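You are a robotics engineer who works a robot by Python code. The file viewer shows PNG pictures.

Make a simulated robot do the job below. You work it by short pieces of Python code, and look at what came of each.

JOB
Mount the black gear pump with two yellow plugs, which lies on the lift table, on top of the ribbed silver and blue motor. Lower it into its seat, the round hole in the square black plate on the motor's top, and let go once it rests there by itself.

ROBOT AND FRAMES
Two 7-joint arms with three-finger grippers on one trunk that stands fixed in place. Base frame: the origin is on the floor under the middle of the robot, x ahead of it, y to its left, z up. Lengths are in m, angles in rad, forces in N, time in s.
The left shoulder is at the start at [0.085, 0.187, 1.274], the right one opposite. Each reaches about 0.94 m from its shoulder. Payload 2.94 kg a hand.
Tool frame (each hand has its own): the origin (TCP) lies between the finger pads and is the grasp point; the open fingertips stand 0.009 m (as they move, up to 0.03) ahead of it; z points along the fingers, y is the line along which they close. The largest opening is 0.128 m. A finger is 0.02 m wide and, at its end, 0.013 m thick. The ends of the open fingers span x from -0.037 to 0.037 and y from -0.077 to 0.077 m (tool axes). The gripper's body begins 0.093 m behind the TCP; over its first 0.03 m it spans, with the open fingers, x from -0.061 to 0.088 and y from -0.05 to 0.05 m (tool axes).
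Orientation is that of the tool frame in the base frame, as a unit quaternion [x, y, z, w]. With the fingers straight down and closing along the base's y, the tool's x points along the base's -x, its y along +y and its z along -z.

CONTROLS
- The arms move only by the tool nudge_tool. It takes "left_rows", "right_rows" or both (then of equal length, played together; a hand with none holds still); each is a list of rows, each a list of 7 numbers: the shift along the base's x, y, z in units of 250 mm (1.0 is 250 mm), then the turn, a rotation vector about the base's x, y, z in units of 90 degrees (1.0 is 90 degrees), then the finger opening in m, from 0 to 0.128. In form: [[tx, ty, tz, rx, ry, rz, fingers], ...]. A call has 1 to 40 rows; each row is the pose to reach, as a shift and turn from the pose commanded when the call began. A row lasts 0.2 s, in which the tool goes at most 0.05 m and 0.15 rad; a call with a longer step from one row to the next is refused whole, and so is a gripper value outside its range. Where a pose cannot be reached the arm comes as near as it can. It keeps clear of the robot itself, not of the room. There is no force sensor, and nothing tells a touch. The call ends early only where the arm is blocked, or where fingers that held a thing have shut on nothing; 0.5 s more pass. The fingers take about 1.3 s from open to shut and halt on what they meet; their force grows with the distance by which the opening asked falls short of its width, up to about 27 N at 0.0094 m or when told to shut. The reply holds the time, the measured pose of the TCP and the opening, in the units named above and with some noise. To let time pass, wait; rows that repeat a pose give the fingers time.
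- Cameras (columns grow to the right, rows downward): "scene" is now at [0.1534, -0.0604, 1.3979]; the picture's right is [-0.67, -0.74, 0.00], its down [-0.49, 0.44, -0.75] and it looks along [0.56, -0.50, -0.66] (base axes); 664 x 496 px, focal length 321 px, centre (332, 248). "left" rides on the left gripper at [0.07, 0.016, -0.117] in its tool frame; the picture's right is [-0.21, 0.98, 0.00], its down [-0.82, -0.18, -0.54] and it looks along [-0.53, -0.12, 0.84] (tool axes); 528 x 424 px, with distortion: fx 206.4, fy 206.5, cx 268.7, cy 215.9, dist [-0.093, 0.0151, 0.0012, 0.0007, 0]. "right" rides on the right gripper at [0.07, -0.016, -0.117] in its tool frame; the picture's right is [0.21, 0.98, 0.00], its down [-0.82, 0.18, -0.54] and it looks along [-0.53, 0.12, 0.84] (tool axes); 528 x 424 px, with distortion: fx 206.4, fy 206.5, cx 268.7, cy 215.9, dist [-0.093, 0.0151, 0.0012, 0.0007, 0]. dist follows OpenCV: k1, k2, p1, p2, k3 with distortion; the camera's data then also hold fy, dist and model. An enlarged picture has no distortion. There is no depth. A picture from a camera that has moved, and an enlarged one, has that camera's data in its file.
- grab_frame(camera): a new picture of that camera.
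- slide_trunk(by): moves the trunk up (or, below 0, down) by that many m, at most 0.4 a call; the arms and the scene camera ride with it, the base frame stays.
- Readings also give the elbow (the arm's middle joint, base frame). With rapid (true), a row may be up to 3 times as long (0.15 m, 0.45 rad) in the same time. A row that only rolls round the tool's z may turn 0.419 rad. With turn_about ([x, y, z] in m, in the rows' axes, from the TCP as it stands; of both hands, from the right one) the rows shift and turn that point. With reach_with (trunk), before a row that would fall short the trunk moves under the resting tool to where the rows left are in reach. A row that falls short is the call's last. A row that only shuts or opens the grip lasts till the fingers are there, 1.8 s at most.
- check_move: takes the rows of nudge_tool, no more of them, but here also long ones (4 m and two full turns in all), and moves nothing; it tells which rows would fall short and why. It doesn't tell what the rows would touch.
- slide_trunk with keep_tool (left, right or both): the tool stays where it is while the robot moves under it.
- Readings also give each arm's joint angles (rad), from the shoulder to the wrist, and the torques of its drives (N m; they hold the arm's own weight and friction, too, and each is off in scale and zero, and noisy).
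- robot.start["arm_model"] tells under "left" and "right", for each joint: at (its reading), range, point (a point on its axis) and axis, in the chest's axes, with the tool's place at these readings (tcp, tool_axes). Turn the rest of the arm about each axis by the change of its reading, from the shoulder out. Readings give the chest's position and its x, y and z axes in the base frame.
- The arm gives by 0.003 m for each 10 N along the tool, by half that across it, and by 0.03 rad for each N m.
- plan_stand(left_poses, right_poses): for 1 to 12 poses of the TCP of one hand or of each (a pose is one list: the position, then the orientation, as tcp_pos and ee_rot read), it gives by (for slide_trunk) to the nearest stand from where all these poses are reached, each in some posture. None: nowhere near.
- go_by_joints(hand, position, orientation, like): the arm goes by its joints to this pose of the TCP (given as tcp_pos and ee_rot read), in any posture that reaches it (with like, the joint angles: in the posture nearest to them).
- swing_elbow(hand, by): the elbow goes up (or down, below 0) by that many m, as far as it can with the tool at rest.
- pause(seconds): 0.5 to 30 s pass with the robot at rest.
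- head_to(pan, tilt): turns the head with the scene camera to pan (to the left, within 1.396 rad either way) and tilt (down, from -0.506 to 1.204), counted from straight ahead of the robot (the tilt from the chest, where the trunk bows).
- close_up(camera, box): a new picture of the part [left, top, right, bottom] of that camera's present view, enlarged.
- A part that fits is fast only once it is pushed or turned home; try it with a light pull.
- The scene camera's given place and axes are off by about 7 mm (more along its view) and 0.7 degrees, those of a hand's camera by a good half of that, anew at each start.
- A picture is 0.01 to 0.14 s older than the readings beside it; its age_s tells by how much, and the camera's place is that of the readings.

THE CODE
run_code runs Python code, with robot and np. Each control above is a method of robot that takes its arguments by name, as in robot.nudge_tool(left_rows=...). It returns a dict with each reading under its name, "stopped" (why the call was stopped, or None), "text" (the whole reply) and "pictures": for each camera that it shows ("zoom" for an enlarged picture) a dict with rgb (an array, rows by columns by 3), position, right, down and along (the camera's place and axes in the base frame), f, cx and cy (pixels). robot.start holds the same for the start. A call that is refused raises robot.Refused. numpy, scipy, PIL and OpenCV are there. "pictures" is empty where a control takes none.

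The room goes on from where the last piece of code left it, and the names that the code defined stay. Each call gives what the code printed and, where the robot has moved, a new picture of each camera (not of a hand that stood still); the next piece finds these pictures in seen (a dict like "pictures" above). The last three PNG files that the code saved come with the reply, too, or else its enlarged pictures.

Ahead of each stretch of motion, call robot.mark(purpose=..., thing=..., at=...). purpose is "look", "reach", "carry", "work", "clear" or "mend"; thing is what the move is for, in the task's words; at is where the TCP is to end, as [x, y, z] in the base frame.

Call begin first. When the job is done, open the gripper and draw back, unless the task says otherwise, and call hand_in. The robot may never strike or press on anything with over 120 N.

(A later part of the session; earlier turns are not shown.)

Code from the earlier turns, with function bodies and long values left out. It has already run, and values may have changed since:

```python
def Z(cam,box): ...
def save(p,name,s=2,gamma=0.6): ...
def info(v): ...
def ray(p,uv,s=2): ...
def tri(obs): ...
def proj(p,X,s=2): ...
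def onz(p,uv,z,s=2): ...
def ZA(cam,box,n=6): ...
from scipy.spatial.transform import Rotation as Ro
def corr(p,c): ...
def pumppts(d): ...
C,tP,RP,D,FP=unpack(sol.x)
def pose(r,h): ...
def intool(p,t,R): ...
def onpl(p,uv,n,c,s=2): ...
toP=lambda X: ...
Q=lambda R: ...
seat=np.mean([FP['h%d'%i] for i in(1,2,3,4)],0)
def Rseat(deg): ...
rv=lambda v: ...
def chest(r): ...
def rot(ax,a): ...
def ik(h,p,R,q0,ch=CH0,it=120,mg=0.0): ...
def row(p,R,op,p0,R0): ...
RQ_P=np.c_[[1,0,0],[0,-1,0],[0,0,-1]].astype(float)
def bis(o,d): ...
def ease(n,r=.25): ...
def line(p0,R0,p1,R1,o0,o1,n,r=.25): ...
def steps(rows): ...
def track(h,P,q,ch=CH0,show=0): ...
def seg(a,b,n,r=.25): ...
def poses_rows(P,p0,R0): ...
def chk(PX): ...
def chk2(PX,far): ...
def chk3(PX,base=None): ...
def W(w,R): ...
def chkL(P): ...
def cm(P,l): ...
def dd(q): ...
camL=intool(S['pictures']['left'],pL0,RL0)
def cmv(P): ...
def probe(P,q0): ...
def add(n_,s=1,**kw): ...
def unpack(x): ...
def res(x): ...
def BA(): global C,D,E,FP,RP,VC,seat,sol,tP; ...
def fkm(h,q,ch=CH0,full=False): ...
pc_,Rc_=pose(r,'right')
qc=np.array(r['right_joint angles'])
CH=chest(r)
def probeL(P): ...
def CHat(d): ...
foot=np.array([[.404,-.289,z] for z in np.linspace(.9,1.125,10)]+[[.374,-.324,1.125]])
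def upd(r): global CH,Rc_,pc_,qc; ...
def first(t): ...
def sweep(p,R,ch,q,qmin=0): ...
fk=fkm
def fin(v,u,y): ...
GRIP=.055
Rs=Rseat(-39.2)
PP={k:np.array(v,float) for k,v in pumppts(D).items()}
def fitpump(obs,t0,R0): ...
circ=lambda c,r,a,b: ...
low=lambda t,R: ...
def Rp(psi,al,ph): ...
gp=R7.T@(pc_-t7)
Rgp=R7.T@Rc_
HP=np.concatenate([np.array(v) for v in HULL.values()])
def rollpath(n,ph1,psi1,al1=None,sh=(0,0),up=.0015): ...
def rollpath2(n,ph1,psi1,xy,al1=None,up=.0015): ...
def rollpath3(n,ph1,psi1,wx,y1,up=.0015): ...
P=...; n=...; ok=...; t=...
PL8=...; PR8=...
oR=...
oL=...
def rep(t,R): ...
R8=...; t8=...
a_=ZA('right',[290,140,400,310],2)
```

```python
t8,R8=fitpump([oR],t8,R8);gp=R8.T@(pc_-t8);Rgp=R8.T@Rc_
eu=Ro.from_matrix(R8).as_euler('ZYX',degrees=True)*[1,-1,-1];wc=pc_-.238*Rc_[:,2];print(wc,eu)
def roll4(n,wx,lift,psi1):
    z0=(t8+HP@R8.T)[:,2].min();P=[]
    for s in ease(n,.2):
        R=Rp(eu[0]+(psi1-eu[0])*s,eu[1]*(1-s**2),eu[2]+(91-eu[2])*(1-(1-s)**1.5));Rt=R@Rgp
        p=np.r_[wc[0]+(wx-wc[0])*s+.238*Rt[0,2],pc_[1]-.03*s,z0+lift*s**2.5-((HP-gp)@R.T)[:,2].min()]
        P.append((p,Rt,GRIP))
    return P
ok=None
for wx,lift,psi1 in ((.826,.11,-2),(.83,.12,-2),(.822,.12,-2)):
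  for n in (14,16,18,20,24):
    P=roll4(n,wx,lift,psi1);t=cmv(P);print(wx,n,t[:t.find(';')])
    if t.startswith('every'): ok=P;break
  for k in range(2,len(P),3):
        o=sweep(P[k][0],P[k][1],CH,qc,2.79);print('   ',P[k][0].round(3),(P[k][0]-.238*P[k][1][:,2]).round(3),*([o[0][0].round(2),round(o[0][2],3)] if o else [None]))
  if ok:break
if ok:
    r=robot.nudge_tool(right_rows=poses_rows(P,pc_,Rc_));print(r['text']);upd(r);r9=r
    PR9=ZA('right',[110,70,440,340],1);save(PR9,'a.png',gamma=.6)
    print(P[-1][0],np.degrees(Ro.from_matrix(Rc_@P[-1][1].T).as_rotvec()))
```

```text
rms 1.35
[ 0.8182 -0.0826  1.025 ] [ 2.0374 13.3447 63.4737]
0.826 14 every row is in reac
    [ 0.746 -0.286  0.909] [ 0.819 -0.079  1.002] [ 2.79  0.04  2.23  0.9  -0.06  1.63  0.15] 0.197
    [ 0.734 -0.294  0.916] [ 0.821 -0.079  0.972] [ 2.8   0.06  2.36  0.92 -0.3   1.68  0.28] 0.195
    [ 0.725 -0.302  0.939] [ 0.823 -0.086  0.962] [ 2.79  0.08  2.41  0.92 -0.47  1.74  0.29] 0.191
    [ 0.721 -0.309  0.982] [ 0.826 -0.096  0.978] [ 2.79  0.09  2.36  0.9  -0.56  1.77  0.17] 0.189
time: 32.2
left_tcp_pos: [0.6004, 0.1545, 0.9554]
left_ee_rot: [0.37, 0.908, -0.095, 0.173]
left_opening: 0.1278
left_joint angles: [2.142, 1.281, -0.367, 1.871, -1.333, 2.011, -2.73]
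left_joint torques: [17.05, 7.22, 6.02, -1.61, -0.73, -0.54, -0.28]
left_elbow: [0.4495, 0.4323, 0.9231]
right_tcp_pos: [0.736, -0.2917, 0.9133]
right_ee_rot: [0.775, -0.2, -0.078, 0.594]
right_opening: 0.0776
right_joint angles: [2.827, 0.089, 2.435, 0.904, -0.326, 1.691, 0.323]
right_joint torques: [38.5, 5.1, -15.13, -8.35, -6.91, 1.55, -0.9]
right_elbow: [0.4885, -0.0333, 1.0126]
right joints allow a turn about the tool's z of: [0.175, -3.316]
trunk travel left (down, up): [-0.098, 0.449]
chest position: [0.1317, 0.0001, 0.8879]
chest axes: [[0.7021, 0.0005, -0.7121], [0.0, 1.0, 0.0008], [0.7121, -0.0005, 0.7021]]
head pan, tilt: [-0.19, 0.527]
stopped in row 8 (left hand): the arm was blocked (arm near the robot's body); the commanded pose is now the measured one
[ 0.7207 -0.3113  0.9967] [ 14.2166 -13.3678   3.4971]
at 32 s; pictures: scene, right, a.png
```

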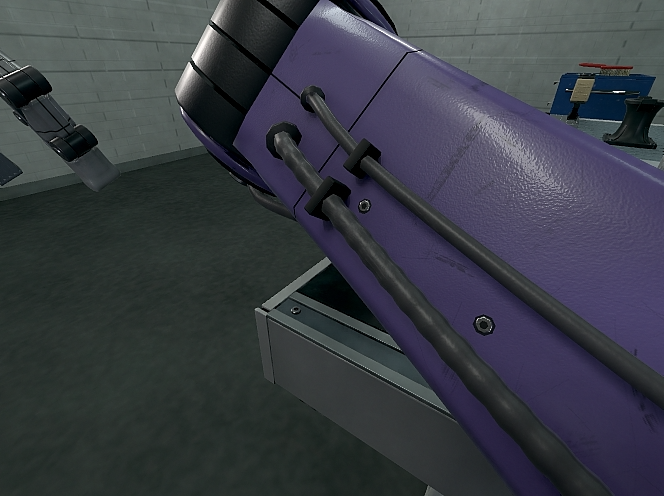

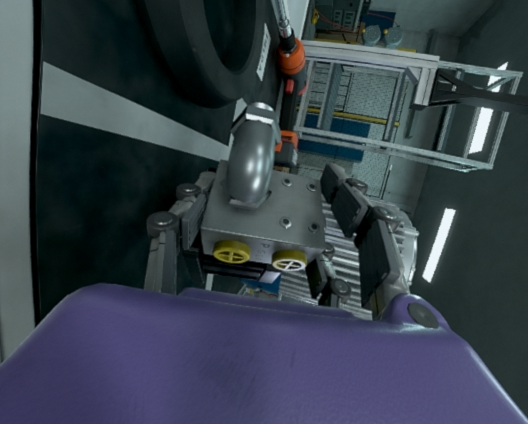

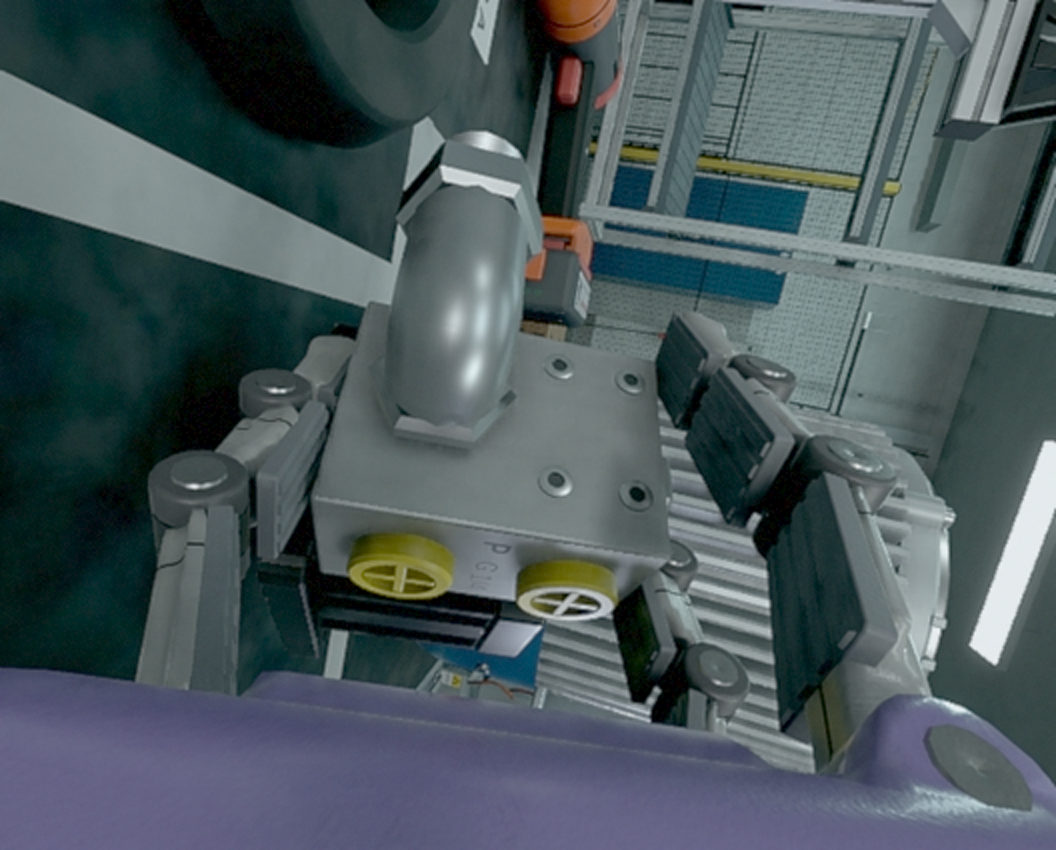

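```python
from scipy.interpolate import PchipInterpolator as PI_
R9=Rc_@Rgp.T;t9=pc_-R9@gp;eu=Ro.from_matrix(R9).as_euler('ZYX',degrees=True)*[1,-1,-1];wc=pc_-.238*Rc_[:,2];print(wc,eu,low(t9,R9))
H2=np.r_[HP,[[x,y,z] for x in(-.045,.045) for y in(0,) for z in(-.045,.045)],[[x,y,z] for x in(-.082,) for y in(-.022,-.056) for z in(-.05,.015)]]
def clear(p,Rt):
    R=Rt@Rgp.T;X=p+(H2-gp)@R.T;rr_=np.linalg.norm(X[:,:2]-seat[:2],axis=1)
    return min(np.hypot(np.maximum(rr_-a,0),np.maximum(X[:,2]-b,0)).min() for a,b in((.125,1.139),(.102,1.149),(.075,1.156)))
Rs=Rseat(-39.2);over=seat+Rs@gp+[0,0,.045];wo=over-.238*(Rs@Rgp)[:,2];print(over,wo)
def carry(n,WP):
    WP=np.array(WP,float);Pp=[w[:3]+.238*(Rp(*w[3:])@Rgp)[:,2] for w in WP]
    u=np.r_[0,np.cumsum(np.linalg.norm(np.diff(Pp,axis=0),axis=1))];f=PI_(u/u[-1],WP)
    return [(w[:3]+.238*(Rp(*w[3:])@Rgp)[:,2],Rp(*w[3:])@Rgp,GRIP) for w in f(ease(n,.15))]
WP=[np.r_[wc,eu],[.822,-.085,1.03,5,3,88],[.80,-.09,1.13,12,0,90],[.775,-.11,1.21,11,0,90],[.755,-.18,1.255,-3,0,90],np.r_[wo,-39.2,0,90]]
for n in (30,34,40):
    P=carry(n,WP);t=cmv(P);print(n,t[:250],steps(poses_rows(P,pc_,Rc_)))
q=qc;off=fk('right',qc,CH)[0]-pc_;print(off)
for k,(p,R,o) in enumerate(P):
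    q,e=ik('right',p+off,R,q,CH)
    if k%3==0:
        Pj=fk('right',q,CH,True)[2];arm=np.r_[np.linspace(Pj[1],Pj[3],20),np.linspace(Pj[3],Pj[5],20)]
        rr_=np.linalg.norm(arm[:,:2]-seat[:2],axis=1)
        print(k,p.round(3),round(clear(p,R),3),q.round(2),round(e,3),Pj[3].round(3),np.linalg.norm(arm[:,None]-foot[None],axis=2).min().round(3),np.hypot(rr_-.125,np.maximum(arm[:,2]-1.139,0)).min().round(3))
```

```text
[ 0.8214 -0.0799  0.9804] [-0.1544 13.1674 76.4722] {'e1': 0.8832, 'e2': 0.8423, 'fl': 0.8224, 'cov': 0.9059, 'sh': 0.8194}
[ 0.5056 -0.4881  1.254 ] [ 0.7186 -0.3818  1.2491]
30 every row is in reach (np.float64(0.025369197994899333), np.float64(0.09169548519552435))
34 every row is in reach (np.float64(0.022380419613049696), np.float64(0.07965280746208626))
40 every row is in reach (np.float64(0.01912521155736029), np.float64(0.06763134105151733))
[0.0001 0.0011 0.0008]
0 [ 0.736 -0.292  0.915] 0.053 [ 2.83  0.09  2.43  0.91 -0.33  1.69  0.32] 0.0 [ 0.489 -0.033  1.015] 0.192 0.23
3 [ 0.734 -0.296  0.936] 0.046 [ 2.83  0.09  2.41  0.9  -0.38  1.7   0.27] 0.0 [ 0.489 -0.033  1.015] 0.192 0.23
6 [ 0.737 -0.304  0.984] 0.041 [ 2.83  0.09  2.36  0.87 -0.48  1.71  0.16] 0.0 [ 0.488 -0.035  1.019] 0.192 0.23
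9 [ 0.746 -0.311  1.03 ] 0.046 [ 2.85  0.11  2.33  0.83 -0.56  1.69  0.06] 0.0 [ 0.487 -0.041  1.028] 0.189 0.228
12 [ 0.753 -0.317  1.081] 0.054 [ 2.9   0.13  2.31  0.81 -0.61  1.63 -0.03] 0.0 [ 0.48  -0.045  1.048] 0.189 0.228
15 [ 0.75  -0.322  1.133] 0.053 [ 2.96  0.15  2.29  0.78 -0.65  1.59 -0.12] 0.0 [ 0.471 -0.05   1.07 ] 0.189 0.228
18 [ 0.734 -0.331  1.184] 0.037 [ 2.97  0.14  2.08  0.74 -0.5   1.56 -0.27] 0.0 [ 0.468 -0.052  1.076] 0.189 0.228
21 [ 0.714 -0.347  1.223] 0.055 [ 2.97  0.17  1.91  0.7  -0.38  1.54 -0.38] 0.0 [ 0.468 -0.062  1.083] 0.184 0.224
24 [ 0.676 -0.372  1.252] 0.055 [ 2.97  0.22  1.8   0.67 -0.35  1.6  -0.46] 0.0 [ 0.471 -0.082  1.09 ] 0.173 0.215
27 [ 0.632 -0.401  1.26 ] 0.041 [ 2.97  0.26  1.73  0.73 -0.38  1.63 -0.47] 0.0 [ 0.473 -0.094  1.094] 0.166 0.209
30 [ 0.589 -0.43   1.26 ] 0.029 [ 2.96  0.3   1.69  0.8  -0.42  1.67 -0.47] 0.0 [ 0.476 -0.111  1.096] 0.155 0.199
33 [ 0.545 -0.46   1.258] 0.027 [ 2.94  0.39  1.64  0.81 -0.46  1.74 -0.47] 0.0 [ 0.483 -0.143  1.096] 0.134 0.162
36 [ 0.515 -0.481  1.255] 0.025 [ 2.92  0.48  1.6   0.78 -0.5   1.82 -0.47] 0.0 [ 0.487 -0.178  1.094] 0.109 0.126
39 [ 0.506 -0.488  1.254] 0.023 [ 2.91  0.52  1.58  0.76 -0.51  1.85 -0.48] 0.0 [ 0.487 -0.192  1.093] 0.099 0.112
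at 32 s; pictures: scene
```

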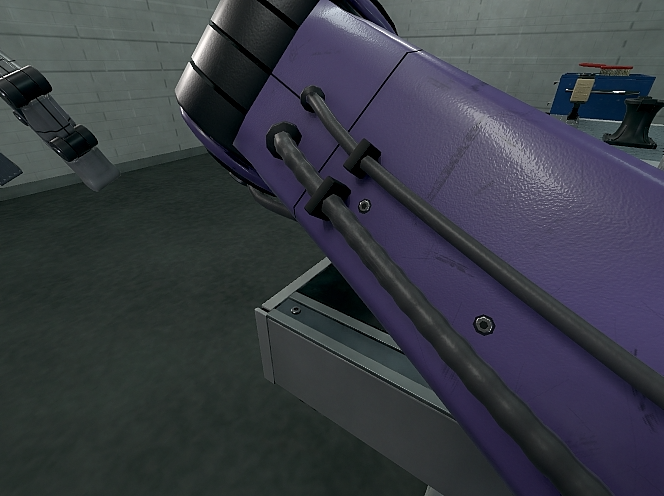

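```python
P=carry(34,WP)
robot.mark(purpose='carry',thing='black gear pump',at=[float(x) for x in seat+Rs@gp])
r=robot.nudge_tool(right_rows=poses_rows(P,pc_,Rc_));print(r['text']);upd(r);r10=r
print(P[-1][0],np.degrees(Ro.from_matrix(Rc_@P[-1][1].T).as_rotvec()))
PR10=ZA('right',[110,70,440,340],2);save(PR10,'a.png',gamma=.6)
MR10=ZA('right',[30,130,250,307],2);save(MR10,'b.png',gamma=.5)
```

```text
time: 33.7
left_tcp_pos: [0.6009, 0.154, 0.9566]
left_ee_rot: [0.369, 0.908, -0.095, 0.173]
left_opening: 0.1278
left_joint angles: [2.142, 1.281, -0.367, 1.871, -1.333, 2.011, -2.73]
left_joint torques: [18.17, 5.67, 5.92, -1.84, -0.65, -0.56, -0.14]
left_elbow: [0.4495, 0.4323, 0.9231]
right_tcp_pos: [0.7363, -0.2951, 0.9382]
right_ee_rot: [0.748, -0.179, -0.103, 0.631]
right_opening: 0.0776
right_joint angles: [2.805, 0.082, 2.377, 0.874, -0.379, 1.723, 0.23]
right_joint torques: [38.98, 6.47, -15.2, -8.07, -7.03, 1.3, -0.99]
right_elbow: [0.493, -0.0325, 1.0068]
right joints allow a turn about the tool's z of: [0.175, -3.316]
trunk travel left (down, up): [-0.098, 0.449]
chest position: [0.1314, -0.0008, 0.8873]
chest axes: [[0.7019, 0.0005, -0.7122], [0.0, 1.0, 0.0007], [0.7122, -0.0005, 0.7019]]
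head pan, tilt: [-0.19, 0.527]
stopped in row 6 (left hand): the arm was blocked (arm near the robot's body); the commanded pose is now the measured one
[ 0.5056 -0.4881  1.254 ] [  5.9182 -11.1533  40.261 ]
at 34 s; pictures: scene, right, a.png, b.png
```

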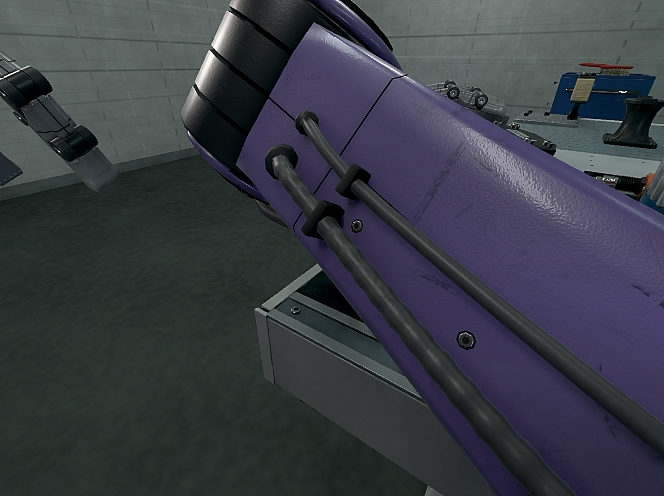

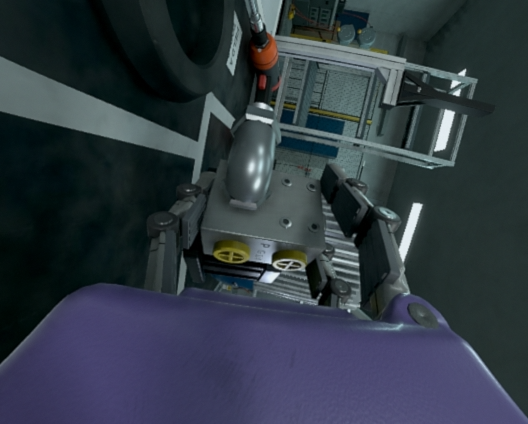

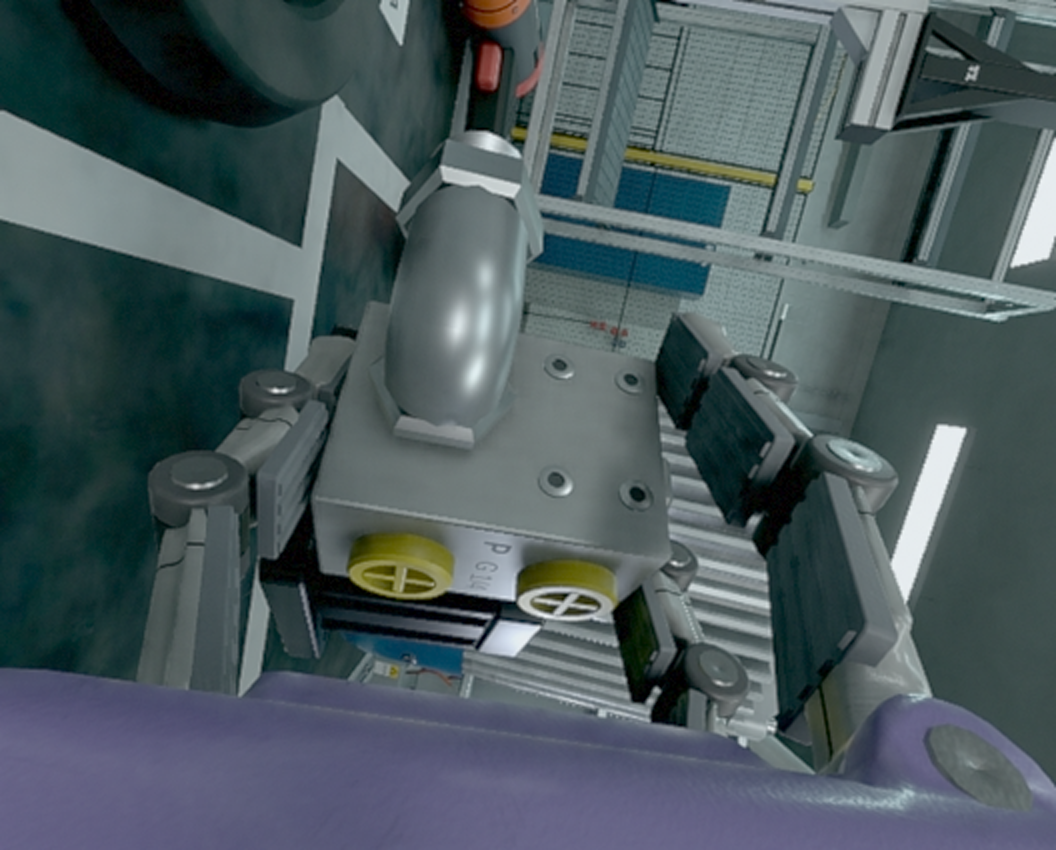

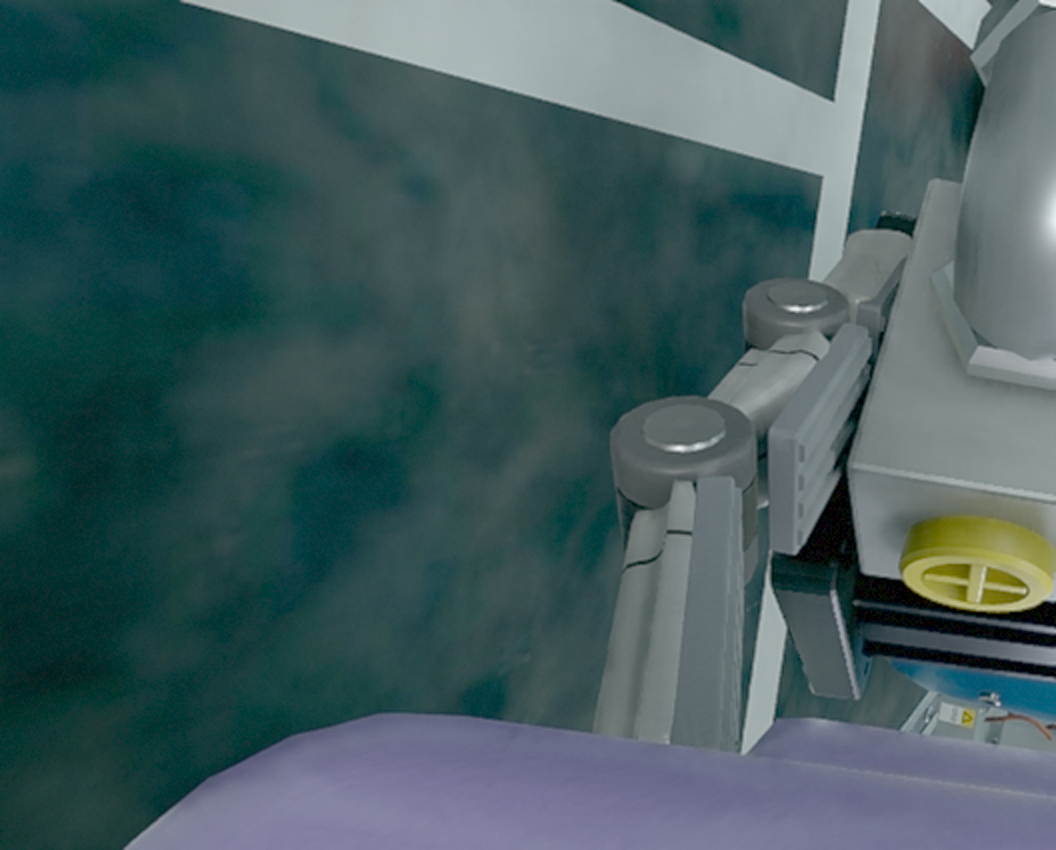

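```python
pl_,Rl_=pose(r,'left');ql=np.array(r['left_joint angles']);offL=fk('left',ql,CH)[0]-pl_
from scipy.optimize import minimize
def camof(q):
    t,R=fk('left',q,CH);t=t-offL;return t,R,t+R@camL['position'],proj(camL,R.T@(seat-t),1)[0]
cands=[]
for zc in (1.22,1.26):
    cons=[dict(type='ineq',fun=lambda q:[camof(q)[2][2]-zc,(265-camof(q)[3][1])/300,(camof(q)[3][0]-225)/300,camof(q)[0][1]-.17])]
    s_=minimize(lambda q:((q-ql)**2).sum(),ql,bounds=[(1.5,2.02),(.3,2),(-2,2),(.5,2.3),(-2.6,2.6),(-1.7,1.7),(-2.8,2.8)],constraints=cons,method='SLSQP')
    print(s_.x.round(2),camof(s_.x)[0],camof(s_.x)[2:])
    PL_=[camof(ql+(s_.x-ql)*s)[:2]+(.128,) for s in ease(16,.1)]
    print(robot.check_move(left_rows=poses_rows(PL_,pl_,Rl_))['text']);cands.append(s_.x)
```

```text
[ 2.02  1.48  0.3   1.51 -0.86  1.38 -2.44] [0.5004 0.2678 1.2916] (array([0.431 , 0.3614, 1.22  ]), array([225.    ,  -4.7816]))
every row is in reach
[ 2.02  1.61  0.32  1.44 -0.89  1.29 -2.33] [0.4837 0.3217 1.3411] (array([0.3996, 0.3927, 1.26  ]), array([ 225.    , -128.8274]))
every row is in reach
at 34 s; pictures: scene
```

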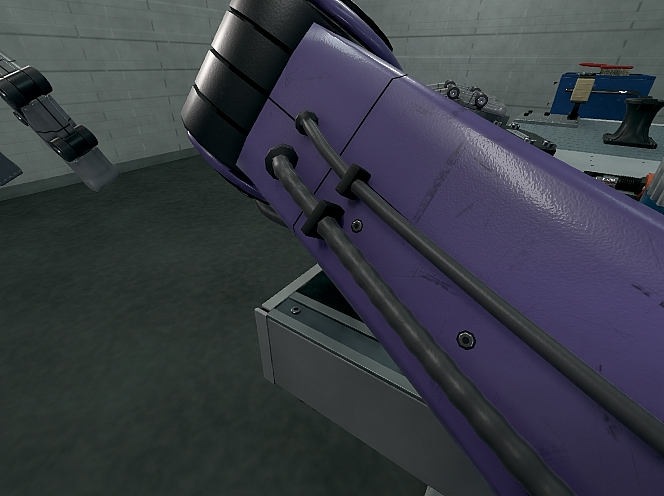

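```python
R9=Rc_@Rgp.T;t9=pc_-R9@gp;eu=Ro.from_matrix(R9).as_euler('ZYX',degrees=True)*[1,-1,-1];wc=pc_-.238*Rc_[:,2];print(wc,eu,low(t9,R9))
WP[0]=np.r_[wc,eu];WP[1]=[.82,-.085,1.045,7,3,88]
P=carry(32,WP);cands=[]
for zc in (1.22,1.25):
    def cf(q):
        t,R,c,u=camof(q);return [c[2]-zc,(265-u[1])/300,(u[1]-120)/300,(u[0]-225)/300,t[1]-.14,.27-c[1]]
    s_=minimize(lambda q:((q-ql)**2).sum(),ql,bounds=[(1.5,2.03),(.3,2),(-2,2),(.5,2.3),(-2.6,2.6),(-1.7,1.7),(-2.8,2.8)],constraints=[dict(type='ineq',fun=cf)],method='SLSQP')
    print(s_.success,s_.x.round(2),camof(s_.x)[0],camof(s_.x)[2:])
    PL_=[camof(ql+(s_.x-ql)*s)[:2]+(.128,) for s in ease(24,.1)];PL_+=[PL_[-1]]*8
    lr=poses_rows(PL_,pl_,Rl_)
    print(steps(lr),robot.check_move(left_rows=lr,right_rows=poses_rows(P,pc_,Rc_))['text']);cands.append(lr)
```

```text
[ 0.8267 -0.0793  0.9817] [ 0.5502  8.4081 80.8985] {'e1': 0.9089, 'e2': 0.8825, 'fl': 0.8597, 'cov': 0.9435, 'sh': 0.8502}
False [ 1.5   2.    0.87  1.87 -0.65  1.23 -2.8 ] [0.3026 0.1526 1.2697] (array([0.259 , 0.2716, 1.2186]), array([220.1947, 119.8268]))
(np.float64(0.026762145912004053), np.float64(0.06565537957987883)) every row is in reach
False [ 1.5   2.    0.87  1.86 -0.63  1.21 -2.8 ] [0.3004 0.1532 1.2791] (array([0.2589, 0.2711, 1.2239]), array([221.8936, 108.9762]))
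(np.float64(0.027268437362091728), np.float64(0.0670457136623398)) every row is in reach
at 34 s; pictures: scene
```

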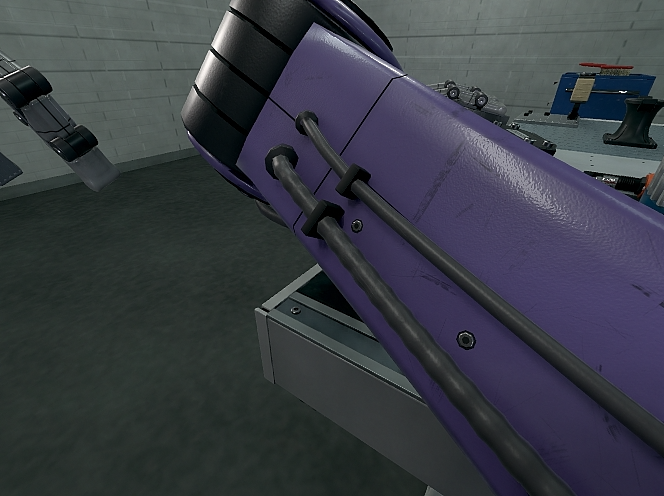

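```python
cands=[];Wt=np.array([4,4,3,3,1,.7,.25])
for zc in (1.23,1.26):
  for q7 in (-1.,0.5):
    def cf(q):
        t,R,c,u=camof(q);return [c[2]-zc,(265-u[1])/300,(u[1]-120)/300,(u[0]-225)/300,(325-u[0])/300,t[1]-.13,.28-c[1],c[0]-.52]
    q0=ql.copy();q0[6]=q7;q0[5]=.8
    s_=minimize(lambda q:(Wt*(q-ql)**2).sum(),q0,bounds=[(1.5,2.03),(.3,2),(-2,2),(.5,2.3),(-2.6,2.6),(.35,1.7),(-2.8,2.8)],constraints=[dict(type='ineq',fun=cf)],method='SLSQP')
    print(s_.success,s_.x.round(2),camof(s_.x)[0],camof(s_.x)[2:])
    PL_=[camof(ql+(s_.x-ql)*s)[:2]+(.128,) for s in ease(28,.08)];PL_+=[PL_[-1]]*4
    lr=poses_rows(PL_,pl_,Rl_)
    print(min(p[0][1] for p in PL_),steps(lr),robot.check_move(left_rows=lr,right_rows=poses_rows(P,pc_,Rc_))['text']);cands.append(lr)
```

```text
True [ 2.03  1.26 -0.1   1.51 -0.52  1.33 -1.35] [0.5607 0.13   1.2009] (array([0.52  , 0.2572, 1.23  ]), array([290.9787, 120.    ]))
0.09667444663043326 (np.float64(0.013492256184749682), np.float64(0.08322096175975023)) every row is in reach
True [ 2.03  1.26 -0.1   1.51 -0.52  1.33 -1.35] [0.5607 0.13   1.2008] (array([0.52  , 0.2572, 1.23  ]), array([290.9778, 120.    ]))
0.09667470057045023 (np.float64(0.01349222676859668), np.float64(0.08322101666381426)) every row is in reach
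True [ 2.03  1.28 -0.07  1.55 -0.59  1.18 -1.12] [0.5688 0.13   1.2307] (array([0.52  , 0.2543, 1.26  ]), array([325., 120.]))
0.0909495659054996 (np.float64(0.014696694664004455), np.float64(0.09281299026260657)) every row is in reach
True [ 2.03  1.28 -0.07  1.55 -0.59  1.18 -1.12] [0.5688 0.13   1.2307] (array([0.52  , 0.2543, 1.26  ]), array([325., 120.]))
0.09094977585851377 (np.float64(0.014696742819441057), np.float64(0.09281305995812003)) every row is in reach
at 34 s; pictures: scene
```

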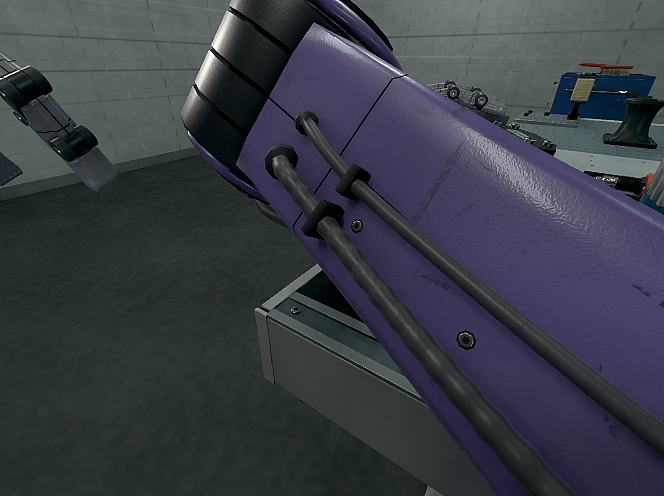

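```python
PL_=[(camof(ql+(s_.x-ql)*s)[0]+[0,.055*np.sin(np.pi*s),0],camof(ql+(s_.x-ql)*s)[1],.128) for s in ease(28,.08)];PL_+=[PL_[-1]]*4
lr=poses_rows(PL_,pl_,Rl_);rr=poses_rows(P,pc_,Rc_)
t=robot.check_move(left_rows=lr,right_rows=rr)['text'];print(t,min(clear(p,R) for p,R,o in P))
if t.startswith('every'):
    robot.mark(purpose='carry',thing='black gear pump',at=[float(x) for x in seat+Rs@gp])
    r=robot.nudge_tool(left_rows=lr,right_rows=rr);print(r['text']);upd(r);r10=r
    print(P[-1][0],np.degrees(Ro.from_matrix(Rc_@P[-1][1].T).as_rotvec()))
    PR10=ZA('right',[110,70,440,340],2);save(PR10,'a.png',gamma=.6)
    MR10=ZA('right',[30,130,250,307],2);save(MR10,'b.png',gamma=.5)
    u=proj(r['pictures']['left'],seat+[0,0,.06],1)[0]
    ML10=ZA('left',[int(u[0]-48),int(u[1]-39),int(u[0]+48),int(u[1]+39)],3);save(ML10,'c.png',gamma=.55)
```

```text
every row is in reach 0.023437150734417544
time: 35.3
left_tcp_pos: [0.5965, 0.1536, 0.9744]
left_ee_rot: [0.284, 0.924, -0.195, 0.165]
left_opening: 0.1278
left_joint angles: [2.133, 1.379, -0.384, 1.815, -1.18, 1.861, -2.599]
left_joint torques: [16.95, 6.12, 5.57, -2.34, -0.55, -0.81, -0.3]
left_elbow: [0.4259, 0.452, 0.9322]
right_tcp_pos: [0.7424, -0.3026, 0.9793]
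right_ee_rot: [0.732, -0.153, -0.1, 0.657]
right_opening: 0.0776
right_joint angles: [2.812, 0.079, 2.302, 0.855, -0.412, 1.696, 0.129]
right_joint torques: [37.99, 6.46, -15.83, -7.72, -7.29, 0.51, -1.01]
right_elbow: [0.4907, -0.0323, 1.0115]
left joints allow a turn about the tool's z of: [0.349, -0.175]
right joints allow a turn about the tool's z of: [0.0, -3.142]
trunk travel left (down, up): [-0.099, 0.449]
chest position: [0.1314, -0.0005, 0.8873]
chest axes: [[0.7019, 0.0003, -0.7122], [0.0, 1.0, 0.0004], [0.7122, -0.0003, 0.7019]]
head pan, tilt: [-0.19, 0.527]
stopped in row 6 (right hand): the arm was blocked (arm near the robot's body); the commanded pose is now the measured one
[ 0.5056 -0.4881  1.254 ] [ 3.9839 -7.6922 42.7941]
Traceback (most recent call last):
  File "code54", line 11, in <module>
    u=proj(r['pictures']['left'],seat+[0,0,.06],1)[0]
           ~~~~~~~~~~~~~^^^^^^^^
KeyError: 'left'
at 35 s; pictures: scene, right, left, a.png, b.png
```

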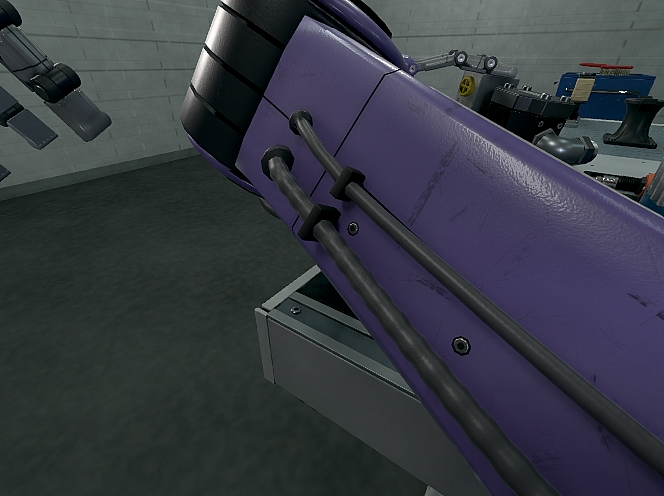

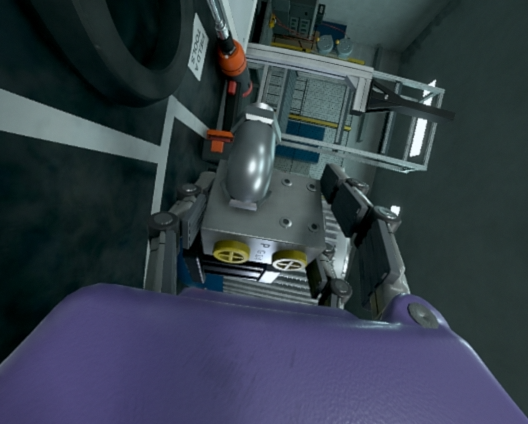

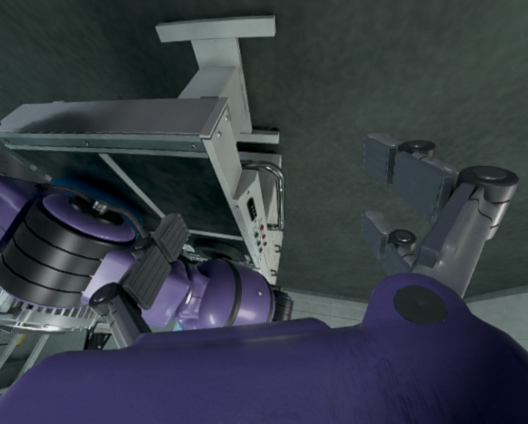

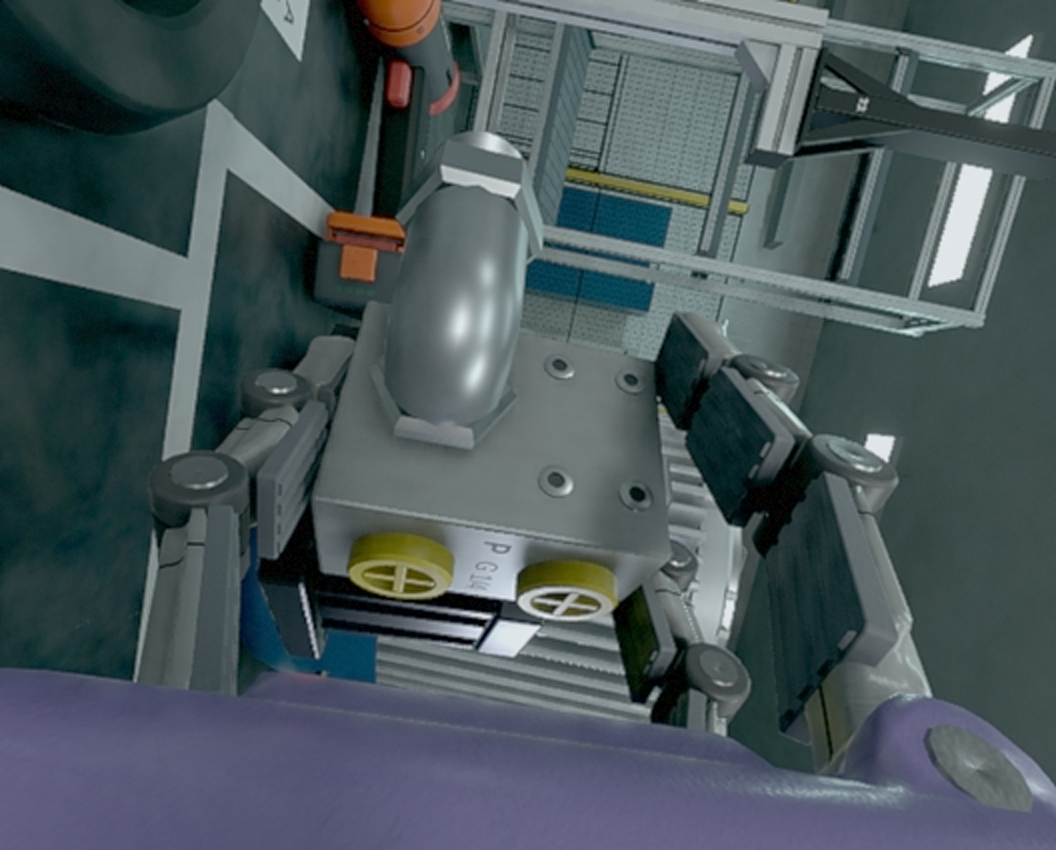

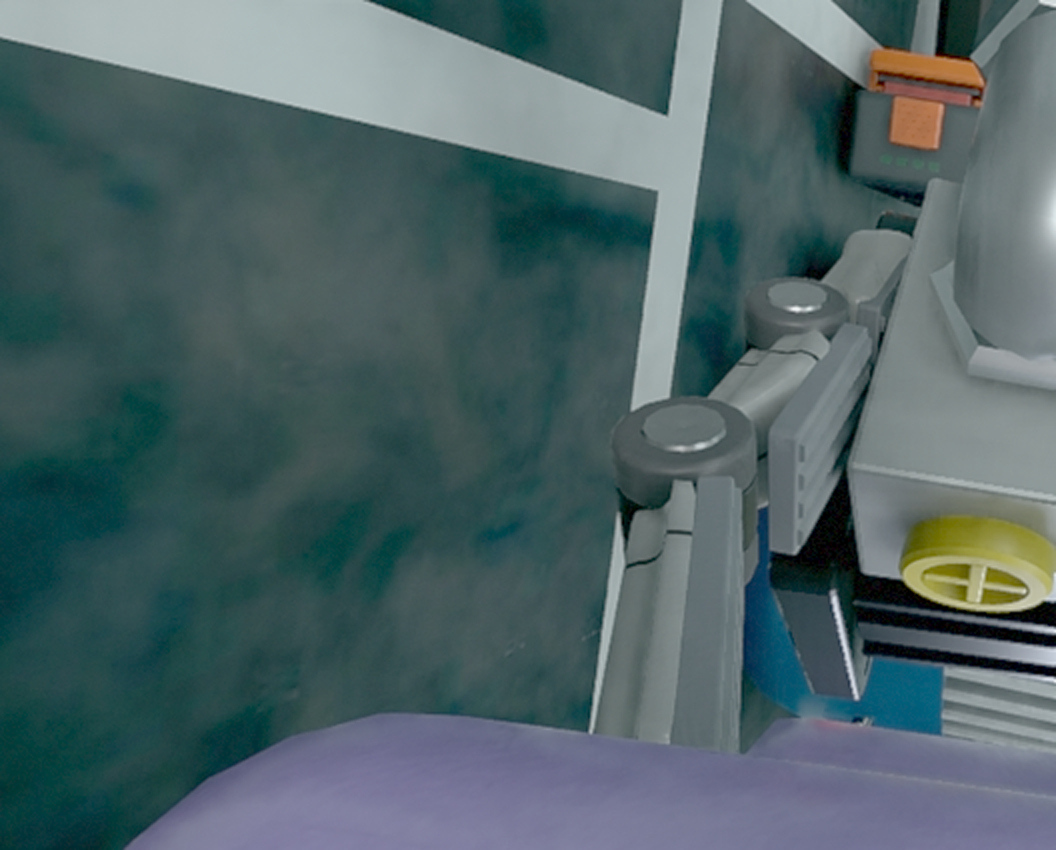

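```python
qLt=s_.x.copy()
R9=Rc_@Rgp.T;eu=Ro.from_matrix(R9).as_euler('ZYX',degrees=True)*[1,-1,-1];wc=pc_-.238*Rc_[:,2];print(wc,eu)
WP=[np.r_[wc,eu],[.826,-.125,1.06,13,2,88],[.808,-.16,1.14,21,0,90],[.778,-.18,1.218,18,0,90],[.757,-.23,1.26,-1,0,90],np.r_[wo,-39.2,0,90]]
P=carry(32,WP);q=qc;off=fk('right',qc,CH)[0]-pc_
for k,(p,R,o) in enumerate(P):
    q,e=ik('right',p+off,R,q,CH)
    if k%3==0: print(k,p.round(3),round(clear(p,R),3),q.round(2),round(e,3))
pl_,Rl_=pose(r,'left');ql=np.array(r['left_joint angles']);offL=fk('left',ql,CH)[0]-pl_
PL_=[(camof(ql+(qLt-ql)*s)[0]+[0,.045*np.sin(np.pi*s),0],camof(ql+(qLt-ql)*s)[1],.128) for s in ease(26,.08)];PL_+=[PL_[-1]]*6
lr=poses_rows(PL_,pl_,Rl_);rr=poses_rows(P,pc_,Rc_)
t=robot.check_move(left_rows=lr,right_rows=rr)['text'];mc=min(clear(p,R) for p,R,o in P);print(t,mc,steps(rr))
def looks():
    a=ZA('right',[110,70,440,340],2);save(a,'a.png',gamma=.6)
    b=ZA('right',[30,130,250,307],2);save(b,'b.png',gamma=.5)
    u=proj(robot.grab_frame(camera='left')['pictures']['left'],seat+[0,0,.06],1)[0]
    c=ZA('left',[int(u[0]-48),int(u[1]-39),int(u[0]+48),int(u[1]+39)],3);save(c,'c.png',gamma=.55)
    return a,b,c
if t.startswith('every') and mc>.021:
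    robot.mark(purpose='carry',thing='black gear pump',at=[float(x) for x in seat+Rs@gp])
    r=robot.nudge_tool(left_rows=lr,right_rows=rr);print(r['text']);upd(r);r10=r
    print(P[-1][0],np.degrees(Ro.from_matrix(Rc_@P[-1][1].T).as_rotvec()))
    PR10,MR10,ML10=looks()
```

```text
[ 0.825  -0.0812  1.0073] [ 3.36    5.9578 83.9795]
0 [ 0.743 -0.304  0.981] 0.047 [ 2.81  0.08  2.3   0.85 -0.42  1.69  0.12] 0.0
3 [ 0.755 -0.324  1.003] 0.053 [ 2.82  0.11  2.28  0.84 -0.46  1.63  0.08] 0.0
6 [ 0.777 -0.356  1.049] 0.074 [ 2.84  0.16  2.25  0.8  -0.53  1.51 -0.01] 0.0
9 [ 0.795 -0.383  1.104] 0.087 [ 2.89  0.22  2.23  0.76 -0.58  1.39 -0.09] 0.0
12 [ 0.789 -0.402  1.159] 0.083 [ 2.95  0.27  2.21  0.73 -0.61  1.34 -0.18] 0.0
15 [ 0.758 -0.413  1.215] 0.067 [ 2.97  0.27  1.99  0.7  -0.42  1.33 -0.33] 0.0
18 [ 0.716 -0.43   1.248] 0.066 [ 2.97  0.31  1.84  0.64 -0.34  1.42 -0.43] 0.0
21 [ 0.655 -0.445  1.265] 0.053 [ 2.97  0.36  1.75  0.64 -0.37  1.56 -0.47] 0.0
24 [ 0.594 -0.463  1.264] 0.034 [ 2.96  0.38  1.69  0.73 -0.42  1.65 -0.47] 0.0
27 [ 0.535 -0.48   1.26 ] 0.029 [ 2.94  0.46  1.62  0.76 -0.48  1.77 -0.47] 0.0
30 [ 0.507 -0.488  1.254] 0.024 [ 2.92  0.52  1.59  0.76 -0.51  1.84 -0.48] 0.0
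every row is in reach 0.023437150734417544 (np.float64(0.022501672293484327), np.float64(0.09029287793520847))
time: 36.8
left_tcp_pos: [0.5919, 0.1521, 0.9944]
left_ee_rot: [0.215, 0.927, -0.267, 0.154]
left_opening: 0.1278
left_joint angles: [2.108, 1.398, -0.34, 1.775, -1.101, 1.798, -2.47]
left_joint torques: [15.93, 7.12, 6.03, -1.21, -0.08, -1.01, -0.12]
left_elbow: [0.4208, 0.4603, 0.9299]
right_tcp_pos: [0.7528, -0.322, 0.9983]
right_ee_rot: [0.728, -0.129, -0.09, 0.667]
right_opening: 0.0776
right_joint angles: [2.806, 0.086, 2.234, 0.855, -0.398, 1.621, 0.063]
right_joint torques: [39.34, 5.59, -16.24, -7.51, -7.46, 0.07, -1.01]
right_elbow: [0.4889, -0.0344, 1.0118]
left joints allow a turn about the tool's z of: [0.524, -0.349]
right joints allow a turn about the tool's z of: [0.175, -3.142]
trunk travel left (down, up): [-0.098, 0.449]
chest position: [0.1315, -0.0008, 0.8869]
chest axes: [[0.7017, 0.0005, -0.7124], [0.0, 1.0, 0.0008], [0.7124, -0.0005, 0.7017]]
head pan, tilt: [-0.19, 0.527]
stopped in row 6 (right hand): the arm was blocked (arm near the robot's body); the commanded pose is now the measured one
[ 0.5056 -0.4881  1.254 ] [ 3.6362 -6.0898 45.609 ]
Traceback (most recent call last):
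  File "code55", line 23, in <module>
    PR10,MR10,ML10=looks()
                   ~~~~~^^
  File "code55", line 17, in looks
    c=ZA('left',[int(u[0]-48),int(u[1]-39),int(u[0]+48),int(u[1]+39)],3);save(c,'c.png',gamma=.55)
  File "code5", line 3, in ZA
    ps=[Z(cam,box) for i in range(n)]
        ~^^^^^^^^^
  File "code2", line 5, in Z
    return robot.close_up(camera=cam,box=box)['pictures']['zoom']
           ~~~~~~~~~~~~~~^^^^^^^^^^^^^^^^^^^^
Refused: -38 is not a number from 0 to 528
at 37 s; pictures: scene, right, left, a.png, b.png
```

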